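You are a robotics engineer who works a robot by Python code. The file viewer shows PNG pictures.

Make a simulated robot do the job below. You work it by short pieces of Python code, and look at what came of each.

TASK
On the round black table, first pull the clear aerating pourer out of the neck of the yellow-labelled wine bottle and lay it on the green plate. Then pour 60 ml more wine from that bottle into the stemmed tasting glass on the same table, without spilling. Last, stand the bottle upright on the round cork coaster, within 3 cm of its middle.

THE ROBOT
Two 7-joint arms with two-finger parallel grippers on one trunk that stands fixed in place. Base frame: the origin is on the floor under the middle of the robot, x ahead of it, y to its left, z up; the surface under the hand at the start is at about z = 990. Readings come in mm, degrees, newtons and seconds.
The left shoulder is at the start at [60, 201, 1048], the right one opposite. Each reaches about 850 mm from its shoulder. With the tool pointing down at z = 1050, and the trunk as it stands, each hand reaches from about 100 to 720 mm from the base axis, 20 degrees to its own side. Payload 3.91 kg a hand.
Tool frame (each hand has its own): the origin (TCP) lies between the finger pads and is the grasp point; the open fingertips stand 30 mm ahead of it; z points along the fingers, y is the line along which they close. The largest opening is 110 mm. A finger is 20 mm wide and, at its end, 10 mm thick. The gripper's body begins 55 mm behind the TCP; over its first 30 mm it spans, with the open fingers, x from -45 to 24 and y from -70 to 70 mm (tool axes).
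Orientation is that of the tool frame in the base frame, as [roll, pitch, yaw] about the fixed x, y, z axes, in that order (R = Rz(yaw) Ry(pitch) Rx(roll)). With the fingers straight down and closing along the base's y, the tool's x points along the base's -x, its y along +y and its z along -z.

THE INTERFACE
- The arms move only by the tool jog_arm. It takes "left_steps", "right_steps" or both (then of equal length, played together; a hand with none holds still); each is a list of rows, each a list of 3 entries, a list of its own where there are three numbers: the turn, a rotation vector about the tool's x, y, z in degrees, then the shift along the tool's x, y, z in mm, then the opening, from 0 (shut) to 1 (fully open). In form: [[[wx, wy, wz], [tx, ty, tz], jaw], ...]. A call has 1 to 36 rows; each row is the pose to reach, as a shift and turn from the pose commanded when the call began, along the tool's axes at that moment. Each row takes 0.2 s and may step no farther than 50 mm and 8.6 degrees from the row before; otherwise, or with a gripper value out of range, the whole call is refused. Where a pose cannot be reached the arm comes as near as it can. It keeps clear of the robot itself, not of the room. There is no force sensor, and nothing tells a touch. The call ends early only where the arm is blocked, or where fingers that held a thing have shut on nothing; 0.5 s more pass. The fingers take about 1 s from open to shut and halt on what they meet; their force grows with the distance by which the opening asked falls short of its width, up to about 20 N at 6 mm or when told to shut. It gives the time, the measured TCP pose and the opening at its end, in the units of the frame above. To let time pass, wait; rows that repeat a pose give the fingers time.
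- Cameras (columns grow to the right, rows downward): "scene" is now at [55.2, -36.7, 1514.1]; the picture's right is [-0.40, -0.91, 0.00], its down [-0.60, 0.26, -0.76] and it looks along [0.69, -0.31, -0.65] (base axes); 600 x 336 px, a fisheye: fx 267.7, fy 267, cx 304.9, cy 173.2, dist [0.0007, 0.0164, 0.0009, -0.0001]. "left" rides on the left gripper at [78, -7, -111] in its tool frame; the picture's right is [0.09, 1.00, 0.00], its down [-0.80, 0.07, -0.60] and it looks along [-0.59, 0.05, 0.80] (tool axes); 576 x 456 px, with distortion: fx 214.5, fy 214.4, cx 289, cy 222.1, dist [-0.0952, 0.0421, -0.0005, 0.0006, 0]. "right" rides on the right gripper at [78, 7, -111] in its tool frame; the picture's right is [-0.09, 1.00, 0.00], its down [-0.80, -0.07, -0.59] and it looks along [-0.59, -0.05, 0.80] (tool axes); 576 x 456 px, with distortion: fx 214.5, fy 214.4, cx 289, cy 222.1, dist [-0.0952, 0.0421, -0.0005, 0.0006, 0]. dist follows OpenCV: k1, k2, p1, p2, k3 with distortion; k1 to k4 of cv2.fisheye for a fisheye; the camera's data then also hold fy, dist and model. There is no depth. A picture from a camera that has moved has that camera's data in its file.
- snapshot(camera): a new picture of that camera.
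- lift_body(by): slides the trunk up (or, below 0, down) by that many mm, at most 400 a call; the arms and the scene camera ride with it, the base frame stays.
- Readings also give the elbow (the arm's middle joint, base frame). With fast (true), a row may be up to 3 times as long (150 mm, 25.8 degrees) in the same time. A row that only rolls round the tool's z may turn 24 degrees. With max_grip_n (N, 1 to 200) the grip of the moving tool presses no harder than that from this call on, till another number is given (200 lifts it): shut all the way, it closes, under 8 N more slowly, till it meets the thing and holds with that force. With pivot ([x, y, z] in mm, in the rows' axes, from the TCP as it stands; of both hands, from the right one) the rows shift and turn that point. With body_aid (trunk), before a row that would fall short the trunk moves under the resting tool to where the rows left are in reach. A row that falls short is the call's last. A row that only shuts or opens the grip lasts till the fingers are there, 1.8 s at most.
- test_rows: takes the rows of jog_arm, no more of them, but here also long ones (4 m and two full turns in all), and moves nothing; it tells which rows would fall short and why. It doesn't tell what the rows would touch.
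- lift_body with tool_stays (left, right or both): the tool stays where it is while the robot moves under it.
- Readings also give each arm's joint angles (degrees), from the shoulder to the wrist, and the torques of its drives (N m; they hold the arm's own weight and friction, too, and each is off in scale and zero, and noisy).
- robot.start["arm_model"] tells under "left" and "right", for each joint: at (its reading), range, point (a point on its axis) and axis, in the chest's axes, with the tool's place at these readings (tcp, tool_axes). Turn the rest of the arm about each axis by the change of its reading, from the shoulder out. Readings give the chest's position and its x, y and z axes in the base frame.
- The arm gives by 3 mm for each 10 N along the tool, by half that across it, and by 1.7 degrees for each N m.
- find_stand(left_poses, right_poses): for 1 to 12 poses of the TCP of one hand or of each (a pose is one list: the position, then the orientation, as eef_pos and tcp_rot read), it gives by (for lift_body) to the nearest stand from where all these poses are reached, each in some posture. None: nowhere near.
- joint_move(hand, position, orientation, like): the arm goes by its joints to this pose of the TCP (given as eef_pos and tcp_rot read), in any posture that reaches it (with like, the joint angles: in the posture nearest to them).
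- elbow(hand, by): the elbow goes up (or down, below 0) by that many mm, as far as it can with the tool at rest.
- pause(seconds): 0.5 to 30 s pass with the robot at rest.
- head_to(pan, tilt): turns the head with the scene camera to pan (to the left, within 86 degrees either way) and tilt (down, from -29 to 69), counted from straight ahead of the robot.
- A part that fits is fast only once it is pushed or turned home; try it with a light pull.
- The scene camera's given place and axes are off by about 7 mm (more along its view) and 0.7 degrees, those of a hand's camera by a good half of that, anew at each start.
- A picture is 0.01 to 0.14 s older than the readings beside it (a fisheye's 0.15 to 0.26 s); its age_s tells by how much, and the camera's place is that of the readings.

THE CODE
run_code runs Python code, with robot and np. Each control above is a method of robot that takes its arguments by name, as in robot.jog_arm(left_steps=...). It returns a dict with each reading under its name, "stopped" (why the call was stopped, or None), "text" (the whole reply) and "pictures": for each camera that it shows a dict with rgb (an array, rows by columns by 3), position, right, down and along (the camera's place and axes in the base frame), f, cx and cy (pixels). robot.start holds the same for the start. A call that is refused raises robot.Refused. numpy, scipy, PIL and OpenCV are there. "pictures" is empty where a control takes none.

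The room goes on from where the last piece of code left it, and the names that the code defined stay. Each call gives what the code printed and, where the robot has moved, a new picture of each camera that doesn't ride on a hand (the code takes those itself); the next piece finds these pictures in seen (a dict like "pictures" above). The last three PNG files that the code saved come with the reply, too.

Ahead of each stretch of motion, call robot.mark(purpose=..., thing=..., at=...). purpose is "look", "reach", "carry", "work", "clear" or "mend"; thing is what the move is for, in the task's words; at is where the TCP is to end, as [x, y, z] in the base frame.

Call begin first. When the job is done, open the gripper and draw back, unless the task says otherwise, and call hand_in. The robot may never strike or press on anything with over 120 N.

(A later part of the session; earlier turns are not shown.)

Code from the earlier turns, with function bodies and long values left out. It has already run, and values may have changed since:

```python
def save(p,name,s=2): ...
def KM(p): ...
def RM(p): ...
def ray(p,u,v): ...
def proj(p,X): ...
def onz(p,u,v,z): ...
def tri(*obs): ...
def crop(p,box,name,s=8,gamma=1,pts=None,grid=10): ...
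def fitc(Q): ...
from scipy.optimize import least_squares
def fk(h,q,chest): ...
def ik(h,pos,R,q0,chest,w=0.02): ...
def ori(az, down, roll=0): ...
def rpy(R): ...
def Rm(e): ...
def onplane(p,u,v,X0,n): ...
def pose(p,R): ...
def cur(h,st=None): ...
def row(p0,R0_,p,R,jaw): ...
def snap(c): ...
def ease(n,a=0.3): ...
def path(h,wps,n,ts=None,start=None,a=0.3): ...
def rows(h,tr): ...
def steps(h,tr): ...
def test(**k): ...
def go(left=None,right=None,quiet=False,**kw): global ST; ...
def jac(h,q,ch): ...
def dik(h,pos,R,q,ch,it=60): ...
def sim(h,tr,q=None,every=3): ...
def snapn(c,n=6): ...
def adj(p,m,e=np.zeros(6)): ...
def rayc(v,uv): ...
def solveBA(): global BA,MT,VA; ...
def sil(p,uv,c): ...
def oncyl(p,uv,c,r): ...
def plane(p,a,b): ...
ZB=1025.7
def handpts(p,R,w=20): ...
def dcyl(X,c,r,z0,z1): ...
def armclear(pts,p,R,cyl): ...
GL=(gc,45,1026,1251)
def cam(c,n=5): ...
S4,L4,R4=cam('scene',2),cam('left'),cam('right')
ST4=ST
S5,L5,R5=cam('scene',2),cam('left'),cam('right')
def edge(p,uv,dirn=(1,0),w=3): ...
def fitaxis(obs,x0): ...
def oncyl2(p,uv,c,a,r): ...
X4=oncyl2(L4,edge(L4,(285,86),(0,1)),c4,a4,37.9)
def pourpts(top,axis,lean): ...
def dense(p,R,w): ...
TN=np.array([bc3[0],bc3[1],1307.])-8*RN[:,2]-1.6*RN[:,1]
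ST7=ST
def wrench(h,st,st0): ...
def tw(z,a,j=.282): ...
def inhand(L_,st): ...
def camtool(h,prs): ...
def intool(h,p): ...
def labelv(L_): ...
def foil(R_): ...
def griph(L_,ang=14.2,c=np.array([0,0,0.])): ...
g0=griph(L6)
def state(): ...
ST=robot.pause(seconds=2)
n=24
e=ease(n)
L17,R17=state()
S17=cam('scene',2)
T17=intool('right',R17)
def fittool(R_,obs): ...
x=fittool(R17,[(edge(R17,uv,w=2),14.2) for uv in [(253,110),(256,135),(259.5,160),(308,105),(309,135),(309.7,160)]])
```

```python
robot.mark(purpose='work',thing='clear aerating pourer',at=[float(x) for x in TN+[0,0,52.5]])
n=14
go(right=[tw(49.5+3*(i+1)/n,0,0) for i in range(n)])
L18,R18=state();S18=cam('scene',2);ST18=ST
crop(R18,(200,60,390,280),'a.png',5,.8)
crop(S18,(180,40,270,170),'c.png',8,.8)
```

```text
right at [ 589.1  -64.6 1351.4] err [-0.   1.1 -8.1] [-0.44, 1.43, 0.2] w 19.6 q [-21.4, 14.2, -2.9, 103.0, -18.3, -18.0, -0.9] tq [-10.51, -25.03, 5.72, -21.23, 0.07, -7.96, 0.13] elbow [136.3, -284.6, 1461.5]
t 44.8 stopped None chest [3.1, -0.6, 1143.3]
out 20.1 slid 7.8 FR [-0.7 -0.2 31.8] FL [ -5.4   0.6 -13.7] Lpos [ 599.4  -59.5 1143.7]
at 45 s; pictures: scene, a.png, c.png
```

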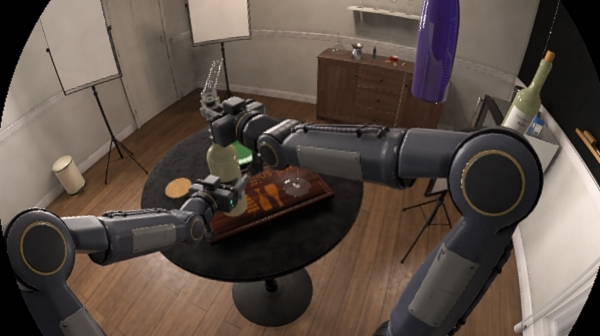

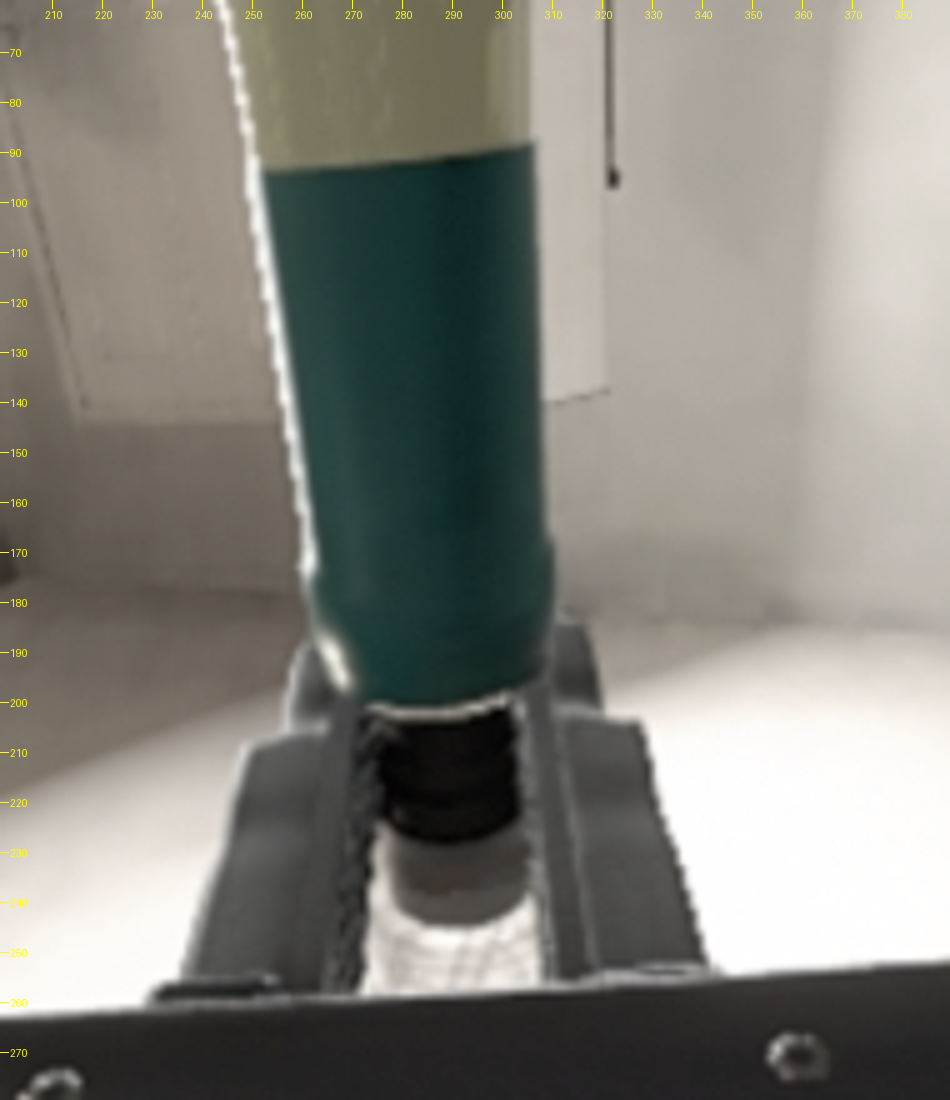

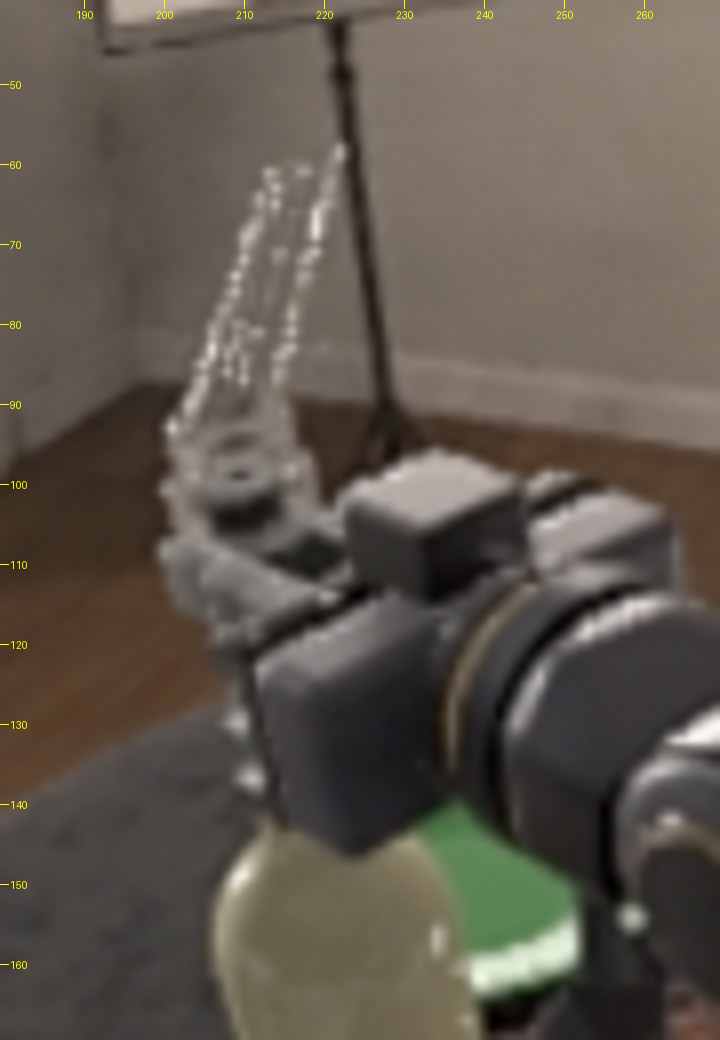

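```python
robot.mark(purpose='work',thing='clear aerating pourer',at=[float(x) for x in TN+[0,0,58]])
zc,ac=52.5,0
for dz,a1 in [(1.0,24),(2,-6),(2.3,24)]:
    go(right=[tw(zc+dz*s,ac+(a1-ac)*s,0) for s in ease(8)],quiet=True);zc+=dz;ac=a1
    L19,R19=state()
    if wrench('right',ST,ST7)[2]<12 or ST['stopped']: break
S19=cam('scene',2);ST19=ST;print(zc,ac,ST['right_width'])
crop(R19,(200,60,390,280),'a.png',5,.8)
crop(S19,(180,40,270,170),'c.png',8,.8)
```

```text
out -22.2 slid 8.4 FR [5.5 2.4 1.6] FL [-2.  -0.4 14.3] Lpos [ 598.4  -58.6 1134.2]
53.5 24 19.6
at 47 s; pictures: scene, a.png, c.png
```

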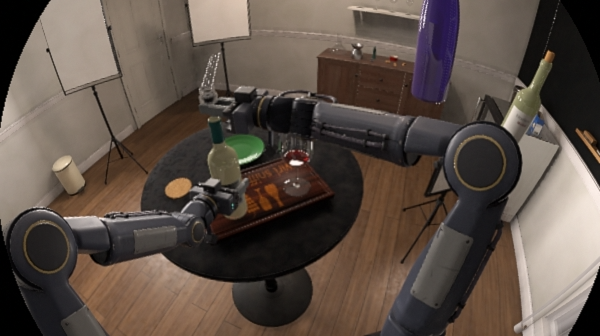

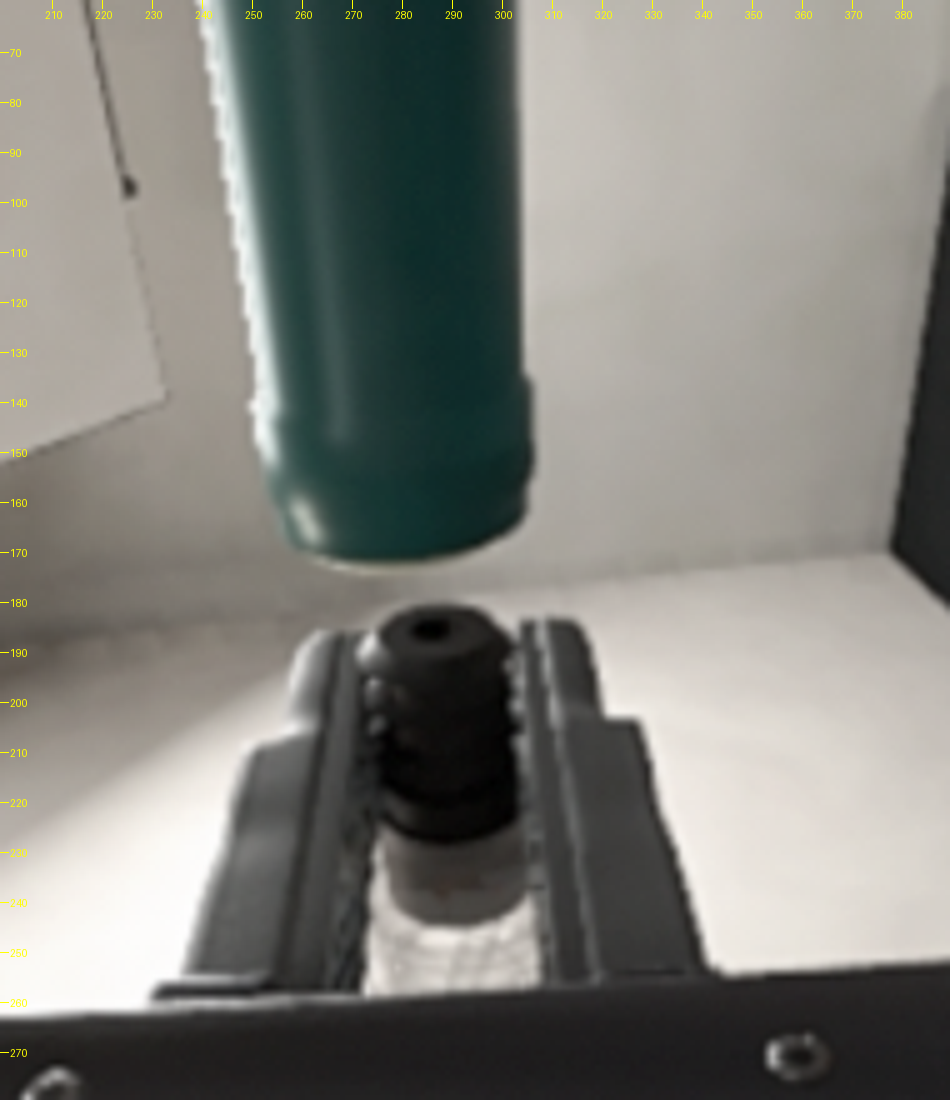

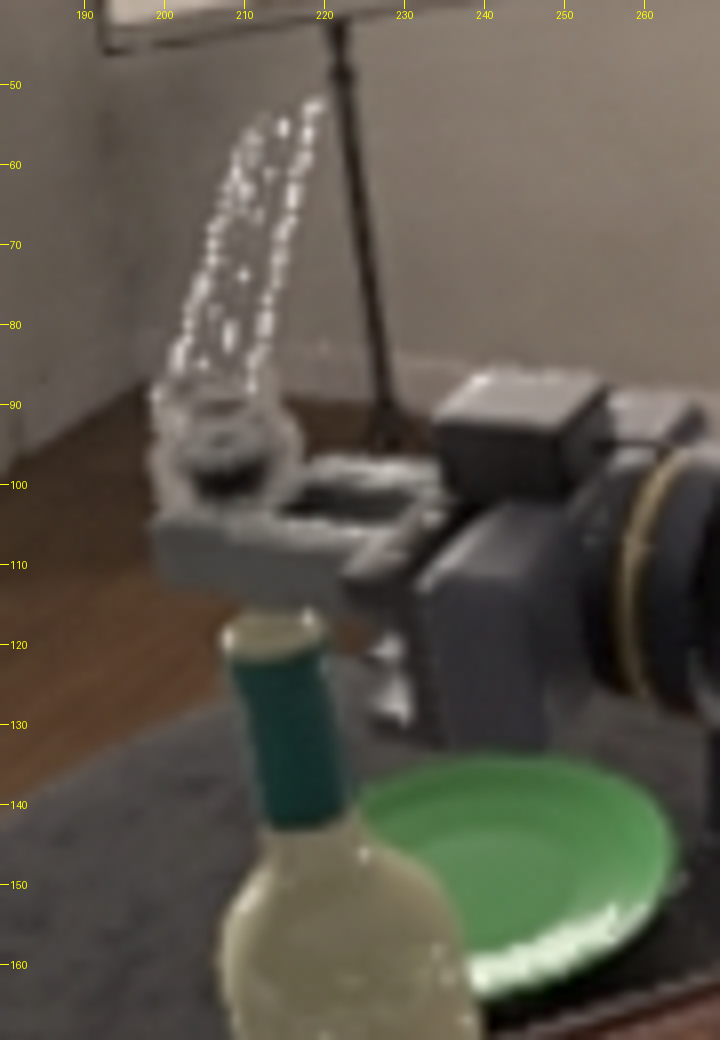

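```python
print(ST['text'])
crop(L19,(200,0,400,260),'a.png',5,.7)
o=[(L19,edge(L19,uv,w=3),37.9) for uv in [(216,10),(216,55),(218,160),(384,8),(375,50),(356,160)]]
print([x[1] for x in o])
o+=[(R19,edge(R19,uv,w=2),14.2) for uv in [(302.5,70),(303.5,100),(304,125),(239.5,70),(244,100),(247.5,125)]]+[(S19,edge(S19,uv,w=1.5),14.2) for uv in [(209.5,130),(211.3,138),(221,128),(222.7,136)]]
c19,a19=fitaxis(o,[597,-60,0,0]);print(c19,np.degrees(a19[:2]),'top',c19+a19*192)
print('grip height',griph(L19),g0,X4[2]-ZB,'slid',g0-griph(L19))
print('foil',oncyl2(R19,edge(R19,(275,45),(0,1),w=15),c19,a19,14.2))
p,R=cur('right');T19=intool('right',R19)
print('plug end',onplane(T19,286.5,185.5,[0,0,11],[0,0,1]))
rt=p+R@np.array([-24,-.5,11.5]);print(rt,proj(S19,rt))
for la in range(-100,-50,10):
    l=np.array([np.cos(np.radians(la)),np.sin(np.radians(la)),0]);print(la,proj(S19,rt+[0,0,85]+l*40.5)-proj(S19,rt))
print('ref',proj(VA['S1'],[[592.2,-94.1,1423.2],[591.3,-53.6,1338.6]]))
```

```text
time_s: 46.9
left_eef_pos: [598.4, -58.6, 1134.2]
left_tcp_rot: [-179.5, 75.5, 142.6]
left_width: 72.3
left_joint angles: [-18.6, 42.3, 3.1, 103.1, -18.1, -29.9, -8.3]
left_joint torques: [-7.28, -20.2, 5.07, -9.7, -0.16, -3.31, -0.05]
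left_elbow: [273.8, 217.4, 1402.9]
right_eef_pos: [590.5, -68.6, 1361.1]
right_tcp_rot: [-95.3, 89.8, -45.6]
right_width: 19.6
right_joint angles: [8.3, 19.1, 20.7, 92.0, -94.4, -32.8, 63.2]
right_joint torques: [-4.5, -11.49, 2.98, -6.72, 0.57, -0.72, 0.12]
right_elbow: [170.2, -330.3, 1438.1]
right joints allow a turn about the tool's z of: [110.0, -280.0]
trunk travel left (down, up): [-587.0, 3.0]
chest position: [3.3, -0.8, 1143.3]
chest axes: [[1.0, 0.0, -0.0029], [0.0, 1.0, 0.0005], [0.0029, -0.0005, 1.0]]
head pan, tilt: [-23.8, 40.7]
[array([213.4,  10. ]), array([215.4,  55. ]), array([217.6, 160. ]), array([381.8,   8. ]), array([374.7,  50. ]), array([354.7, 160. ])]
[-0.1 -0.1  0.2 -0.5  0.1  0.4  0.5  0.6  0.3  0.6  0.7  0.4 -1.  -1.  -0.7 -2.1]
[ 598.2  -61.1 1138. ] [ 0.9 -0.5] top [ 601.   -62.7 1330. ]
grip height 54.70497068851116 63.06206294655431 48.59033702876013 slid 8.357092258043153
foil [ 588.7  -70.7 1267.8]
plug end [19.6 -0.9 11. ]
[ 598.3  -60.1 1385.1] [[208.1  96.2]]
-100 [[ 13.4 -41.2]]
-90 [[ 13.2 -42.1]]
-80 [[ 12.4 -42.8]]
-70 [[ 11.1 -43.3]]
-60 [[  9.3 -43.7]]
ref [[221.6  76.8]
 [209.4 117. ]]
at 47 s; pictures: a.png
```

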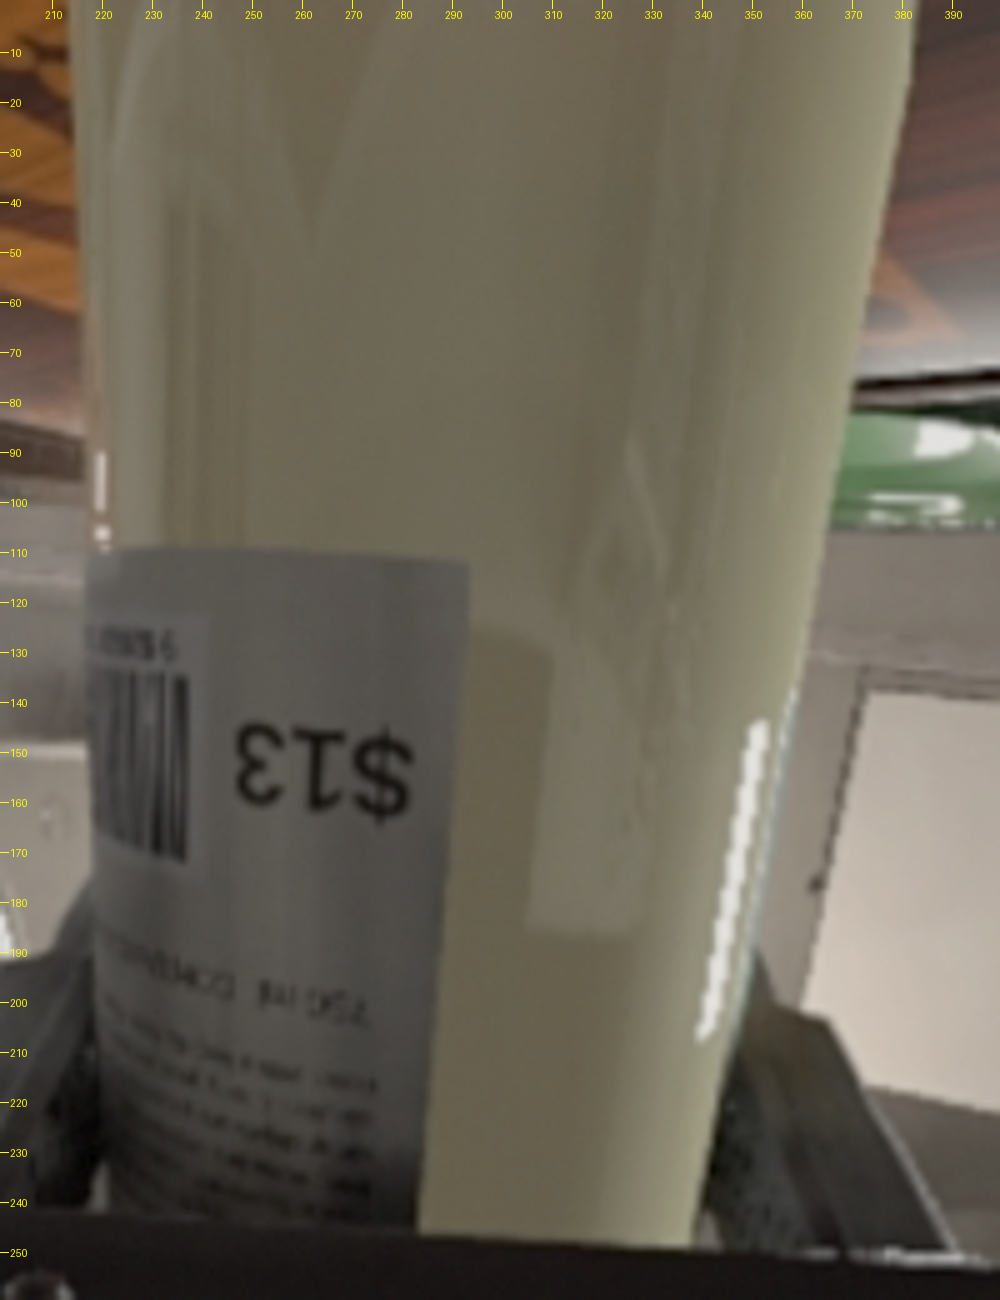

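```python
RL4=ori(-38,13.4);Bd=np.array([598.3,-57.8,1128.]);B4=np.array([598.9,-58.3,1138.3])
robot.mark(purpose='mend',thing='yellow-labelled wine bottle',at=[float(x) for x in B4])
go(left=path('left',[(Bd,RL4,0)],5))
F=wrench('left',ST,ST7);print(F)
if F[2]<6:
    go(left=[(Bd,RL4,.77)]*3+path('left',[(B4,RL4,.77)],3,start=(Bd,RL4,.77))+[(B4,RL4,0)]*2)
S20,L20,R20=cam('scene',2),cam('left'),cam('right');ST20=ST
print('grip h',griph(L20,13.4)+48.6)
crop(L20,(130,0,450,300),'b.png',3,.7);save(R20,'a.png',2)
```

```text
left at [ 596.7  -58.6 1129.8] err [-1.6 -0.8  1.8] [0.22, 0.21, -0.01] w 72.3 q [-18.3, 43.1, 3.0, 103.5, -18.2, -31.9, -8.7] tq [-6.17, -17.19, 3.99, -7.98, -0.13, -2.45, 0.02] elbow [279.0, 218.3, 1401.1]
t 48.1 stopped None chest [2.9, -0.7, 1143.4]
[-1.6 -0.5  9.5]
grip h 103.85039981993266
at 48 s; pictures: scene, b.png, a.png
```

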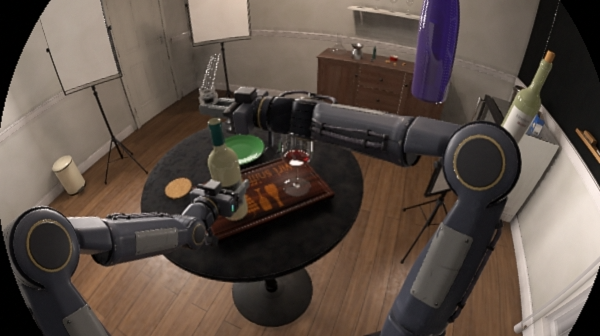

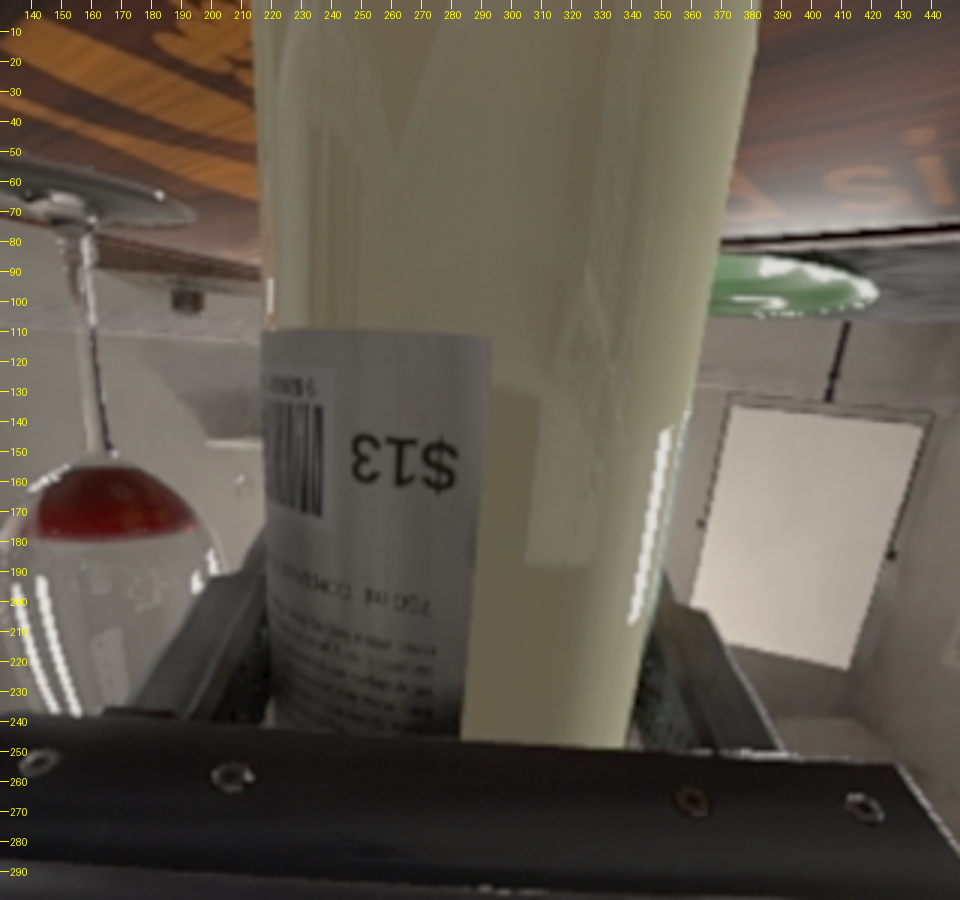

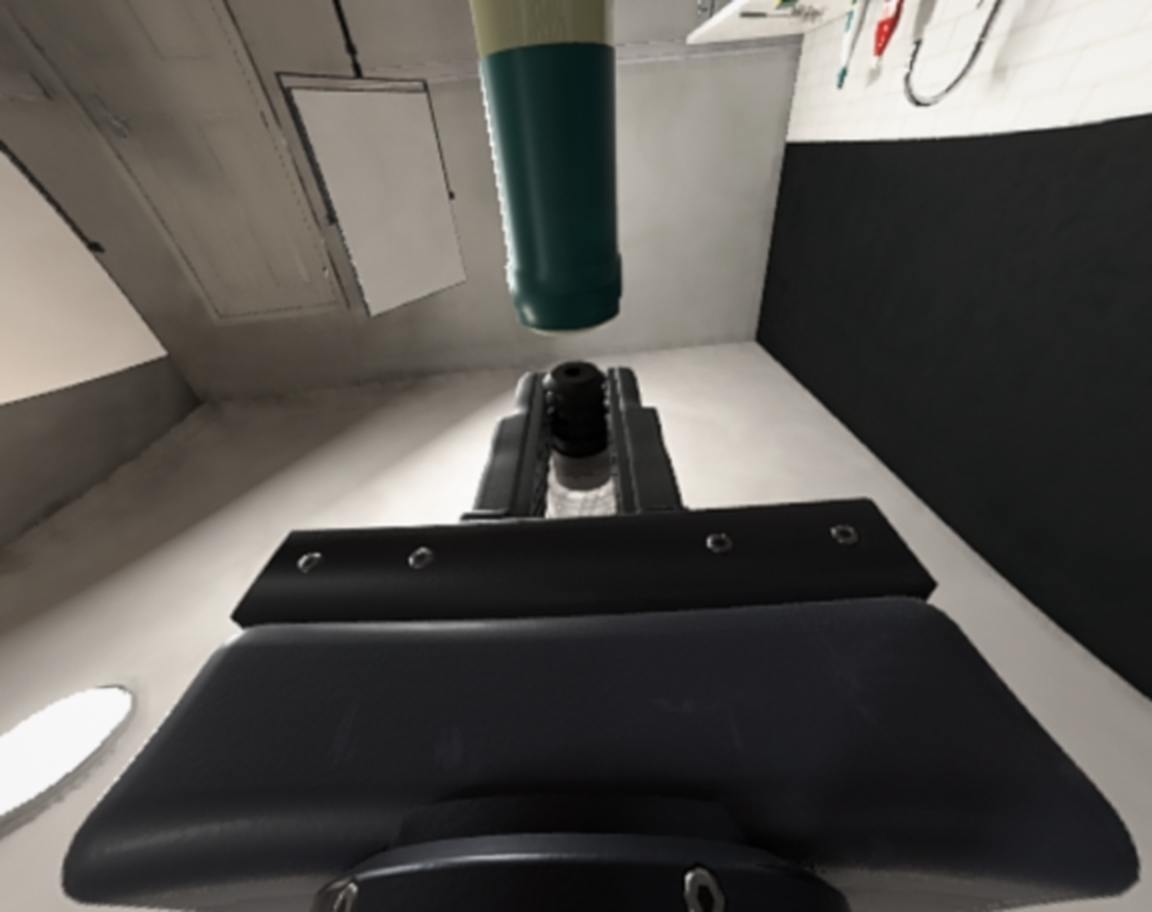

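```python
Bd=Bd-[0,0,1.8];B4=np.array([598.9,-58.3,1137.5])
go(left=[(Bd,RL4,0),(Bd,RL4,.77),(Bd,RL4,.77)]+path('left',[(B4,RL4,.77)],3,start=(Bd,RL4,.77))+[(B4,RL4,0)]*2)
S20,L20,R20=cam('scene',2),cam('left'),cam('right');ST20=ST
print('grip h',griph(L20,13.4)+48.6,wrench('left',ST,ST7))
crop(L20,(130,0,450,300),'b.png',3,.7)
o=[(L20,edge(L20,uv,w=4),37.9) for uv in [(215,10),(216,55),(218,160),(383,8),(375,50),(356,160)]]
o+=[(R20,edge(R20,uv,w=4),14.2) for uv in [(307,50),(307,80),(307,110),(242,50),(246,80),(250,110)]]
c20,a20=fitaxis(o,[597,-60,0,0]);print(c20,np.degrees(a20[:2]))
crop(R20,(220,0,330,200),'a.png',5,.8)
# plate floor
R5t=R5
for z in [992,996,1000,1004]:
    print(z,fitc([onz(R5,*uv,z) for uv in [(176.5,124),(180,114),(188,108.7),(197,107.2),(207,109.5),(214,116),(215,125),(208,135),(196,139),(184,136.5)]]),fitc([onz(S5,*uv,z) for uv in [(227.5,149),(232,145.3),(240,143.3),(247,144.3),(251.5,148),(251,152.5)]]))
print(fitc([onz(R5,*uv,1012) for uv in [(158.3,127),(163,112),(178,98.5),(199,93.7),(218,98.5),(231,112),(232.7,125),(222,143),(192,154.5),(170,148.5)]]),fitc([onz(S5,*uv,1012) for uv in [(264,146),(260,138.5),(252,134.7),(243,133.8),(232,135.5),(222,141),(240,164.3),(250,161.5),(259,155.5)]]))
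```

```text
left at [ 597.5  -60.6 1137.8] err [-1.4 -2.3  0.3] [0.17, 0.37, 0.21] w 72.3 q [-18.7, 42.3, 3.2, 102.9, -17.9, -30.4, -8.5] tq [-5.86, -14.22, 3.03, -5.19, 0.04, -0.84, -0.01] elbow [274.6, 216.3, 1401.3]
t 50.9 stopped None chest [2.7, -0.8, 1143.3]
grip h 113.56596346372012 [-2.9 -0.3  2.3]
[ 0.6 -0.7 -0.1  0.1  0.2 -0.6  0.4 -0.  -0.5 -0.3 -0.1  0.2]
[ 595.1  -61.7 1138. ] [-0.9 -0.6]
992 (array([ 919.7, -143.9]), np.float64(54.1), np.float64(0.96)) (array([ 927.4, -143.8]), np.float64(52.5), np.float64(0.64))
996 (array([ 916. , -143.4]), np.float64(53.7), np.float64(0.96)) (array([ 921.7, -143.1]), np.float64(52.1), np.float64(0.63))
1000 (array([ 912.2, -143. ]), np.float64(53.3), np.float64(0.95)) (array([ 916.1, -142.5]), np.float64(51.8), np.float64(0.63))
1004 (array([ 908.5, -142.5]), np.float64(52.8), np.float64(0.94)) (array([ 910.5, -141.8]), np.float64(51.5), np.float64(0.62))
(array([ 915.1, -143.4]), np.float64(100.4), np.float64(0.55)) (array([ 917.2, -144.7]), np.float64(100.5), np.float64(1.92))
at 51 s; pictures: scene, b.png, a.png
```

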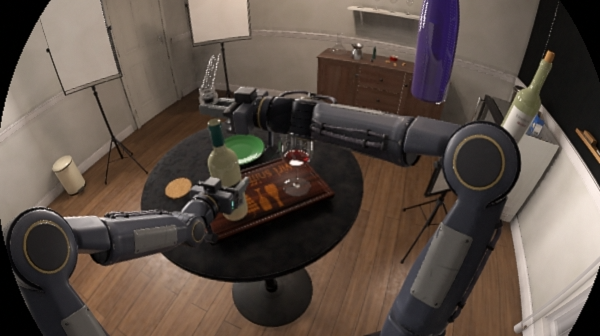

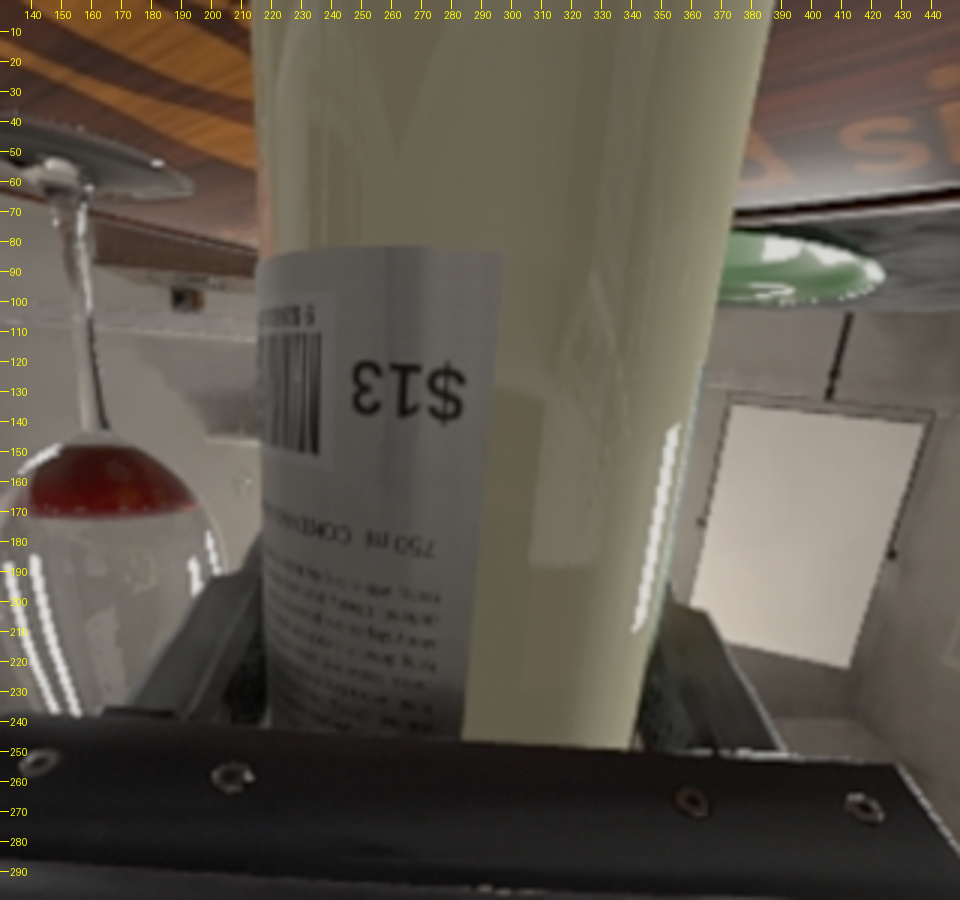

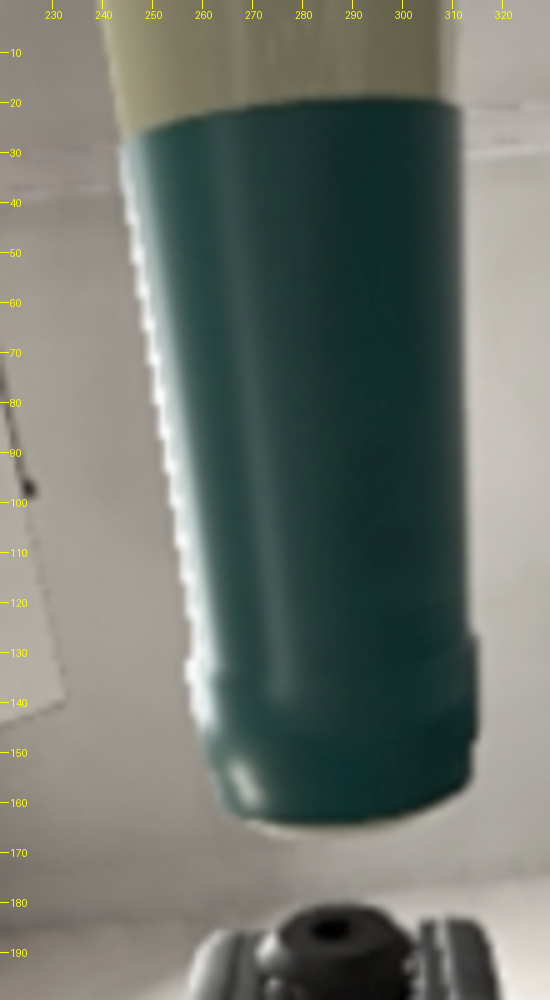

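```python
sdir=np.array([-.906,-.423*.77,-.423*.64])
PP=np.array([[x,-.5,11.5] for x in(18,10,0,-12,-23,-30,-40)]+[np.array([-41,-.5,11.5])+sdir*t for t in range(6,79,8)]);PR=np.array([9.8]*3+[20,20,17,17]+list(np.linspace(12,8.5,10)))
pc=np.array([915.,-143.4])
def platez(X):
    r=np.linalg.norm(np.atleast_2d(X)[:,:2]-pc,axis=1);return np.where(r>101,990,np.interp(r,[0,53,80,97,101],[998,998,1003,1012,1012]))
def boardclear(X):
    ex=760.6-(X[:,1]+50.4)*.083;a=X[:,0]-ex;b=X[:,2]-1026.5
    return np.where((a>0)&(b>0),np.hypot(a,b),np.maximum(a,b)).min()
def palm(p,R): return p+np.array([[x,y,z] for x in(-24,0,24) for y in(-62,62) for z in range(-53,-112,-4)],float)@R.T
def fing(p,R,w): return p+np.array([[x,s*(w/2+10),z] for x in(-10,10) for s in(-1,1) for z in (30,20)]+[[x,s*(w/2+15),z] for x in(-10,10) for s in(-1,1) for z in range(10,-55,-10)],float)@R.T
for dl,x,roll in [(35,868,88),(37,863,88),(39,858,88),(33,872,88)]:
    RP=ori(6,dl,roll);TP=np.array([x,-101,1034.]);X=TP+PP@RP.T;F=fing(TP,RP,19.6);Q=palm(TP,RP)
    print(dl,'wrist d',np.linalg.norm(TP-205*RP[:,2]-[61,-202,1143.5]).round(),'pourer',X[:,2]-PR-platez(X),'fing',(F[:,2]-platez(F)).min().round(1),'palm',(Q[:,2]-platez(Q)).min().round(1),boardclear(Q).round(1),'tip r',np.linalg.norm(X[-1,:2]-pc).round())
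RP=ori(6,36,88);TP=np.array([865,-101,1034.])
RL5=ori(-26,13.4);B5=np.array([590,55,1168.])
n=32
tl=path('left',[(B4+[0,6,17],RL4,0),(B5,RL5,0)],15,ts=[0,.27,1]);tl+=[tl[-1]]*(n-len(tl))
tr=path('right',[([606,-76,1402],ori(42,2,3),0),([720,-96,1345],ori(17,14,42),0),([835,-101,1185],ori(7,29,82),0),(TP+[-4,0,35],RP,0)],n,ts=[0,.14,.46,.76,1],a=.25)
test(left=tl,right=tr)
q=np.array(ST['right_joint angles']);ch=np.array(ST['chest position'])
for i,(w,l) in enumerate(zip(tr,tl)):
    q,e,eo,pts=dik('right',w[0],w[1],q,ch);X=w[0]+PP@w[1].T
    body=(l[0],38,l[0][2]-113,l[0][2]+105);neck=(l[0],15.5,l[0][2],l[0][2]+186)
    print(i,w[0],q,round(e),'glass',armclear(pts,w[0],w[1],GL),'body',armclear(pts,w[0],w[1],body),'neck',armclear(pts,w[0],w[1],neck),'pourer',round((dcyl(X,*neck)-PR).min()),round((dcyl(X,*GL)-PR).min()),pts[3])
```

```text
35 wrist d 645.0 pourer [14.9 16.5 18.3  9.3  9.7 12.9 13.1 17.7 17.4 17.1 16.8 16.1 14.5 12.9 11.3  8.6  4.3] fing 0.3 palm 23.0 2.5 tip r 91.0
37 wrist d 645.0 pourer [14.1 15.6 17.4  9.   9.3 12.5 12.8 17.4 17.2 17.  16.7 15.4 14.1 12.6 11.1  7.3  3.2] fing -0.7 palm 25.7 1.8 tip r 94.0
39 wrist d 644.0 pourer [13.2 14.6 16.4  8.1  9.  12.2 12.5 17.1 17.1 17.  15.9 14.8 13.6 12.3  9.7  5.9  2.5] fing -1.8 palm 28.5 2.1 tip r 98.0
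33 wrist d 645.0 pourer [15.7 17.2 19.2  9.7 10.  13.2 13.5 17.9 17.5 17.1 16.7 16.3 14.8 13.1 11.4  9.4  5.1] fing 1.3 palm 20.2 1.4 tip r 88.0
{'left': (np.float64(16.4), np.float64(1.7)), 'right': (np.float64(28.5), np.float64(7.4))}
right hand would fall short: row 17, 18, 19, 20, 21, 22, 23, 24, 25, 26, 27, 28, 29, 30, 31, 32 (row 17: joint 7 at its end (1 is at the shoulder); short by 7.0 mm and 2.0 degrees; another posture of the arm reaches the last pose; with body_aid the robot looks for a place from which the rows are in reach)
0 [ 591.3  -68.5 1362.1] [  8.2  19.6  20.6  91.5 -94.7 -32.7  63.8] 0 glass (102, 76) body (90, 80) neck (54, 29) pourer 10 175 [ 173.2 -326.5 1437.3]
1 [ 591.8  -69.1 1367. ] [  7.7  19.2  20.5  91.1 -95.4 -31.9  65.2] 0 glass (106, 77) body (92, 81) neck (55, 31) pourer 11 177 [ 170.9 -325.6 1438.5]
2 [ 592.9  -70.1 1374.7] [  6.9  18.6  20.2  90.4 -96.6 -30.5  67.6] 0 glass (113, 79) body (95, 83) neck (57, 33) pourer 14 180 [ 167.9 -324.2 1440.2]
3 [ 595.   -71.4 1384.4] [  5.8  18.   19.8  89.2 -98.7 -28.8  71. ] 0 glass (121, 82) body (100, 85) neck (61, 37) pourer 19 185 [ 164.8 -322.3 1442.1]
4 [ 598.4  -73.  1394. ] [   4.4   17.6   19.1   87.9 -101.2  -26.8   75. ] 0 glass (129, 87) body (107, 89) neck (65, 43) pourer 25 189 [ 162.5 -320.1 1443.8]
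5 [ 603.   -74.9 1400.8] [   3.    17.4   18.3   86.7 -103.4  -24.4   78.9] 0 glass (135, 91) body (112, 92) neck (69, 47) pourer 30 191 [ 161.5 -317.7 1445. ]
6 [ 608.9  -77.  1401.8] [   1.8   17.5   17.8   86.3 -104.2  -21.5   81.7] 0 glass (136, 94) body (114, 93) neck (72, 46) pourer 32 190 [ 162.2 -315.7 1445.6]
7 [ 617.7  -79.5 1399.7] [   0.5   18.1   17.    85.6 -104.7  -18.1   85.1] 0 glass (135, 96) body (113, 93) neck (74, 46) pourer 38 187 [ 165.7 -313.1 1445.3]
8 [ 629.3  -82.3 1395.5] [  -1.2   19.2   15.8   84.6 -105.4  -14.5   89.7] 0 glass (131, 99) body (112, 91) neck (77, 52) pourer 50 183 [ 171.9 -309.4 1444.5]
9 [ 643.   -85.1 1389.7] [  -3.7   20.7   13.5   83.2 -106.9  -11.    96.1] 0 glass (126, 102) body (113, 89) neck (81, 59) pourer 67 179 [ 179.9 -303.3 1443.5]
10 [ 658.1  -87.9 1382.4] [  -8.    22.5    8.6   81.3 -109.6   -8.4  105.2] 0 glass (120, 103) body (114, 87) neck (89, 60) pourer 89 175 [ 188.6 -292.4 1443.4]
11 [ 674.   -90.6 1373.9] [ -14.8   24.6   -0.4   78.9 -112.8   -7.2  117. ] 0 glass (114, 94) body (118, 86) neck (99, 69) pourer 113 172 [ 196.9 -273.7 1444.8]
12 [ 690.2  -92.9 1364.6] [ -23.    27.6  -12.2   76.1 -115.5   -7.7  130.4] 0 glass (109, 86) body (123, 86) neck (109, 82) pourer 136 170 [ 204.8 -247.5 1446.2]
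13 [ 705.9  -94.8 1354.7] [ -30.5   31.6  -24.5   72.9 -117.4   -9.6  144.7] 0 glass (105, 81) body (125, 83) neck (116, 93) pourer 154 167 [ 213.5 -216.5 1445. ]
14 [ 720.7  -96.  1344.5] [ -36.    36.4  -35.4   69.5 -118.6  -12.3  159. ] 0 glass (102, 79) body (124, 73) neck (118, 84) pourer 167 165 [ 223.3 -184.7 1439.7]
15 [ 735.9  -97.  1331.5] [ -38.8   41.8  -44.    65.9 -118.6  -15.3  172. ] 0 glass (98, 79) body (120, 64) neck (119, 71) pourer 178 164 [ 236.2 -156.  1429.1]
16 [ 752.6  -98.  1314.2] [ -44.1   53.1  -65.2   62.  -100.3  -25.2  172. ] 0 glass (91, 72) body (116, 57) neck (119, 64) pourer 191 159 [ 254.7  -95.7 1399.4]
17 [ 770.   -98.8 1293.8] [-43.   60.6 -74.1  57.7 -95.4 -30.  172. ] 0 glass (84, 67) body (113, 54) neck (120, 65) pourer 205 150 [ 276.2  -70.6 1368.7]
18 [ 787.1  -99.6 1271.2] [-40.4  66.2 -79.   53.2 -93.7 -32.7 172. ] 0 glass (76, 71) body (110, 58) neck (114, 75) pourer 219 147 [ 296.2  -60.9 1341.1]
19 [ 803.2 -100.2 1247.6] [-37.5  70.6 -82.4  48.7 -93.  -34.4 172. ] 1 glass (70, 83) body (96, 68) neck (107, 90) pourer 233 150 [ 313.9  -58.5 1316. ]
20 [ 817.2 -100.6 1224. ] [-34.5  74.3 -85.3  44.1 -92.8 -35.8 172. ] 2 glass (65, 94) body (85, 76) neck (102, 98) pourer 245 158 [ 329.1  -60.4 1293.2]
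21 [ 828.5 -100.9 1201.6] [-31.8  77.4 -87.7  39.9 -92.6 -36.8 172. ] 3 glass (60, 103) body (78, 84) neck (99, 107) pourer 255 165 [ 341.4  -64.5 1273.1]
22 [ 836.2 -101.  1181.4] [-29.5  79.8 -89.7  36.6 -92.4 -37.7 172. ] 4 glass (57, 110) body (75, 92) neck (98, 114) pourer 262 169 [ 350.5  -69.  1256.7]
23 [ 842.4 -101.  1162.3] [-27.4  81.8 -91.4  33.5 -92.2 -38.2 172. ] 4 glass (55, 115) body (75, 98) neck (97, 121) pourer 268 172 [ 358.   -74.  1242.2]
24 [ 848.1 -101.  1143.5] [-25.3  83.6 -93.   30.4 -92.1 -38.6 172. ] 4 glass (55, 120) body (75, 105) neck (98, 127) pourer 275 176 [ 364.7  -80.1 1228.6]
25 [ 852.9 -101.  1125.7] [-23.3  85.3 -94.4  27.3 -92.1 -38.8 172. ] 5 glass (56, 123) body (76, 110) neck (99, 133) pourer 282 180 [ 370.5  -86.7 1216. ]
26 [ 856.6 -101.  1109.6] [-21.4  86.7 -95.7  24.4 -92.1 -38.9 172. ] 5 glass (55, 126) body (77, 114) neck (100, 138) pourer 288 183 [ 375.2  -93.2 1204.7]
27 [ 859.  -101.  1095.6] [-19.8  87.9 -96.9  22.  -92.  -39.  172. ] 4 glass (55, 128) body (79, 117) neck (101, 143) pourer 293 184 [ 378.9  -99.  1195.3]
28 [ 860.3 -101.  1084.2] [-18.6  88.8 -97.9  20.2 -91.9 -39.  172. ] 4 glass (55, 129) body (80, 119) neck (103, 147) pourer 298 185 [ 381.4 -103.4 1187.7]
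29 [ 860.9 -101.  1075.9] [-17.8  89.5 -98.7  19.  -91.7 -39.  172. ] 3 glass (54, 130) body (81, 120) neck (104, 149) pourer 301 185 [ 383.  -106.4 1182.3]
30 [ 861.  -101.  1070.7] [-17.3  90.  -99.2  18.4 -91.4 -39.1 172. ] 2 glass (54, 130) body (82, 120) neck (104, 151) pourer 303 185 [ 383.9 -108.  1178.8]
31 [ 861. -101. 1069.] [-17.1  90.2 -99.5  18.2 -91.1 -39.1 172. ] 1 glass (54, 130) body (82, 120) neck (104, 151) pourer 303 185 [ 384.2 -108.6 1177.2]
at 51 s; pictures: scene
```

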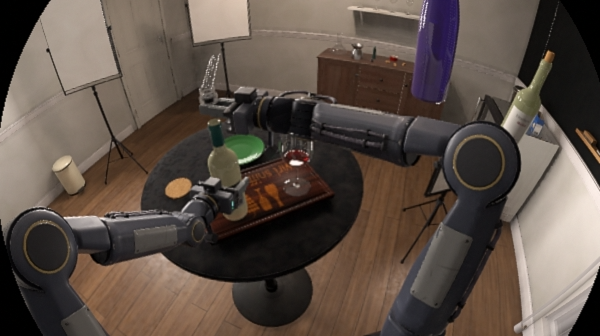

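```python
def boxpts(p,R):
    X=[]
    for (x,y,z0,z1) in((18,63,-53,-75),(24,56,-78,-112)):
        for sx in(-1,1):
            for sy in(-1,1): X+=[[sx*x,sy*y,z] for z in np.linspace(z0,z1,7)]
    return p+np.array(X)@R.T
crop(VA['S1'],(255,85,355,185),'a.png',10,.6,pts=boxpts(np.array([420.4,-201.3,1308.7]),Rm([180,0,180])))
crop(S4,(185,25,275,110),'b.png',10,.6,pts=boxpts(*cur('right',ST4)))
RP=ori(6,32,88);TP=np.array([873,-102,1035.])
n=34
tl=path('left',[(B4+[0,6,17],RL4,0),(B5,RL5,0)],15,ts=[0,.27,1]);tl+=[tl[-1]]*(n-len(tl))
def mk(a1): return path('right',[([612,-78,1400],ori(a1+6,1,0),0),([690,-92,1372],ori(a1-4,13,22),0),([832,-101,1200],ori(7,27,76),0),(TP+[-4,0,32],RP,0)],n,ts=[0,.2,.42,.74,1],a=.2)
for a1 in [16,18,20,22,24,26]:
    tr=mk(a1);print(a1);test(left=tl,right=tr);sim('right',tr,every=6)
```

```text
16
{'left': (np.float64(16.4), np.float64(1.7)), 'right': (np.float64(27.9), np.float64(7.0))}
every row is in reach
5 [ 600.3  -73.9 1393.2] q [ -2.2  15.   17.   94.2 -56.9 -12.6  31.6] e 0.0 0.0 elb [ 148.  -311.1 1451.6] wr [ 426.  -181.9 1393.6]
11 [ 651.9  -86.7 1388.8] q [-46.3  24.3 -34.9  84.3   4.4  -2.6  -0.8] e 0.0 0.0 elb [ 157.  -213.2 1467.6] wr [ 454.6 -136.1 1414.6]
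17 [ 744.4  -96.3 1326.2] q [-37.2  42.9 -39.3  62.3  23.8  13.9  23.4] e 0.1 0.0 elb [ 244.1 -156.6 1424.2] wr [ 553.3 -128.9 1392.8]
23 [ 832.2 -101.  1199.6] q [-25.6  66.2 -46.9  38.7  37.8  23.4  58.2] e 0.0 0.0 elb [ 339.9 -123.3 1317.8] wr [ 650.9 -123.3 1292.7]
29 [ 866.1 -101.9 1096.8] q [-16.9  81.  -51.4  22.   39.6  26.7  75.5] e 0.0 0.0 elb [ 380.4 -129.1 1227.3] wr [ 691.3 -120.8 1202.2]
33 [ 869. -102. 1067.] q [-15.1  84.3 -52.3  19.1  39.6  26.7  79.3] e 0.0 0.0 elb [ 385.8 -131.5 1205.8] wr [ 696.1 -120.2 1175.6]
18
{'left': (np.float64(16.4), np.float64(1.7)), 'right': (np.float64(27.9), np.float64(7.1))}
every row is in reach
5 [ 600.3  -73.9 1393.2] q [  0.5  15.3  19.5  93.8 -63.6 -13.2  37.4] e 0.0 0.0 elb [ 150.1 -314.7 1449.7] wr [ 428.6 -185.9 1393.5]
11 [ 651.9  -86.7 1388.8] q [-39.4  22.7 -26.3  84.   -5.9  -2.    5.7] e 0.0 0.0 elb [ 161.5 -231.3 1465.1] wr [ 456.8 -143.9 1414.8]
17 [ 744.4  -96.3 1326.2] q [-33.1  41.  -31.3  62.4  12.8  13.2  29.3] e 0.1 0.0 elb [ 246.6 -175.9 1425. ] wr [ 553.9 -133.1 1392.4]
23 [ 832.2 -101.  1199.6] q [-24.   64.9 -40.3  38.7  27.6  22.2  62.9] e 0.0 0.0 elb [ 340.4 -134.4 1321.6] wr [ 650.9 -123.3 1292.8]
29 [ 866.1 -101.9 1096.8] q [-16.   80.  -44.3  22.   30.1  25.9  78.2] e 0.0 0.0 elb [ 381.  -135.9 1230.7] wr [ 691.3 -120.7 1202.3]
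33 [ 869. -102. 1067.] q [-14.3  83.4 -45.   19.1  30.3  26.   81.6] e 0.0 0.0 elb [ 386.4 -137.5 1209.1] wr [ 696.1 -120.2 1175.6]
20
{'left': (np.float64(16.4), np.float64(1.7)), 'right': (np.float64(27.9), np.float64(7.2))}
every row is in reach
5 [ 600.3  -73.9 1393.2] q [  2.4  15.6  21.2  93.3 -70.  -14.1  43.1] e 0.0 0.0 elb [ 151.8 -317.4 1448.2] wr [ 431.2 -189.8 1393.4]
11 [ 651.9  -86.7 1388.8] q [-31.2  21.5 -16.1  83.7 -17.6  -1.2  13.5] e 0.1 0.0 elb [ 166.7 -249.8 1461.2] wr [ 459.2 -151.6 1414.9]
17 [ 744.4  -96.3 1326.2] q [-28.3  39.4 -22.5  62.4  -0.2  12.9  36.8] e 0.1 0.0 elb [ 249.8 -196.1 1424. ] wr [ 554.6 -137.4 1391.9]
23 [ 832.2 -101.  1199.6] q [-22.   63.5 -32.5  38.7  15.   21.3  69.2] e 0.0 0.0 elb [ 341.5 -147.6 1324.4] wr [ 650.9 -123.3 1292.8]
29 [ 866.1 -101.9 1096.8] q [-14.8  79.  -35.4  22.   18.1  25.2  82. ] e 0.0 0.0 elb [ 381.8 -144.8 1233.8] wr [ 691.3 -120.6 1202.3]
33 [ 869. -102. 1067.] q [-13.2  82.5 -36.   19.1  18.5  25.3  84.9] e 0.0 0.0 elb [ 387.3 -145.4 1212. ] wr [ 696.1 -120.2 1175.6]
22
{'left': (np.float64(16.4), np.float64(1.7)), 'right': (np.float64(27.9), np.float64(7.3))}
every row is in reach
5 [ 600.3  -73.9 1393.2] q [  3.6  15.9  22.   92.8 -75.6 -15.3  48.3] e 0.0 0.0 elb [ 153.4 -319.1 1447.1] wr [ 434.  -193.7 1393.3]
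11 [ 651.9  -86.7 1388.8] q [-21.1  20.9  -3.8  83.3 -31.2  -0.   22.8] e 0.1 0.0 elb [ 173.  -269.8 1455.4] wr [ 461.9 -159.3 1415.1]
17 [ 744.4  -96.3 1326.2] q [-22.3  38.3 -11.8  62.4 -15.9  13.3  46.4] e 0.0 0.0 elb [ 254.5 -218.7 1420.4] wr [ 555.4 -141.6 1391.5]
23 [ 832.2 -101.  1199.6] q [-19.1  62.2 -22.7  38.7  -1.4  21.   77.7] e 0.0 0.0 elb [ 343.4 -164.3 1325.7] wr [ 650.9 -123.2 1292.8]
29 [ 866.1 -101.9 1096.8] q [-13.   78.  -23.9  22.    2.2  24.9  87.3] e 0.0 0.0 elb [ 383.2 -156.7 1235.6] wr [ 691.3 -120.5 1202.3]
33 [ 869. -102. 1067.] q [-11.6  81.5 -24.2  19.1   2.7  25.   89.5] e 0.0 0.0 elb [ 388.6 -156.1 1213.9] wr [ 696.1 -120.2 1175.6]
24
{'left': (np.float64(16.4), np.float64(1.7)), 'right': (np.float64(27.9), np.float64(7.4))}
every row is in reach
5 [ 600.3  -73.9 1393.2] q [  4.3  16.2  22.2  92.2 -80.5 -16.7  52.8] e 0.0 0.0 elb [ 154.8 -320.1 1446.3] wr [ 436.8 -197.5 1393.3]
11 [ 651.9  -86.7 1388.8] q [ -8.5  21.2  12.1  82.7 -48.    2.   34.3] e 0.0 0.0 elb [ 181.5 -293.3 1446.1] wr [ 465.1 -166.8 1415.3]
17 [ 744.4  -96.3 1326.2] q [-13.9  37.8   3.   62.3 -36.4  15.2  58.8] e 0.0 0.0 elb [ 261.9 -246.9 1411.9] wr [ 556.3 -145.9 1391. ]
23 [ 832.2 -101.  1199.6] q [-14.7  61.1  -8.3  38.7 -24.5  22.   89.5] e 0.0 0.0 elb [ 347.2 -187.9 1323.1] wr [ 650.9 -123.2 1292.8]
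29 [ 866.1 -101.9 1096.8] q [-10.   77.2  -7.2  21.9 -20.6  25.4  94.9] e 0.0 0.0 elb [ 385.6 -173.9 1234.2] wr [ 691.3 -120.4 1202.4]
33 [ 869. -102. 1067.] q [ -9.   80.8  -7.1  19.1 -20.   25.4  96.3] e 0.0 0.0 elb [ 390.6 -171.7 1212.7] wr [ 696.1 -120.2 1175.6]
26
{'left': (np.float64(16.4), np.float64(1.7)), 'right': (np.float64(27.9), np.float64(7.6))}
every row is in reach
5 [ 600.3  -73.9 1393.2] q [  4.7  16.5  22.   91.6 -84.5 -18.3  56.6] e 0.0 0.0 elb [ 156.2 -320.7 1445.6] wr [ 439.7 -201.3 1393.2]
11 [ 651.9  -86.7 1388.8] q [  9.8  24.4  37.3  82.1 -70.    7.3  47.4] e 0.0 0.0 elb [ 198.3 -330.1 1424.9] wr [ 468.4 -174.2 1415.5]
17 [ 744.4  -96.3 1326.2] q [ -0.4  40.   28.2  62.2 -64.2  21.5  72.6] e 0.1 0.0 elb [ 278.3 -289.6 1387.5] wr [ 557.3 -150.  1390.5]
23 [ 832.2 -101.  1199.6] q [ -6.2  61.7  18.1  38.7 -59.8  27.4 103.9] e 0.0 0.0 elb [ 356.9 -226.9 1305.4] wr [ 650.9 -123.2 1292.8]
29 [ 866.1 -101.9 1096.8] q [ -5.   77.8  20.7  21.9 -55.7  28.8 104.2] e 0.0 0.0 elb [ 390.1 -199.6 1221.2] wr [ 691.3 -120.3 1202.4]
33 [ 869. -102. 1067.] q [ -4.6  81.3  21.2  19.1 -55.   28.3 104.7] e 0.0 0.0 elb [ 394.2 -194.6 1201. ] wr [ 696.1 -120.2 1175.6]
at 51 s; pictures: scene, a.png, b.png
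```

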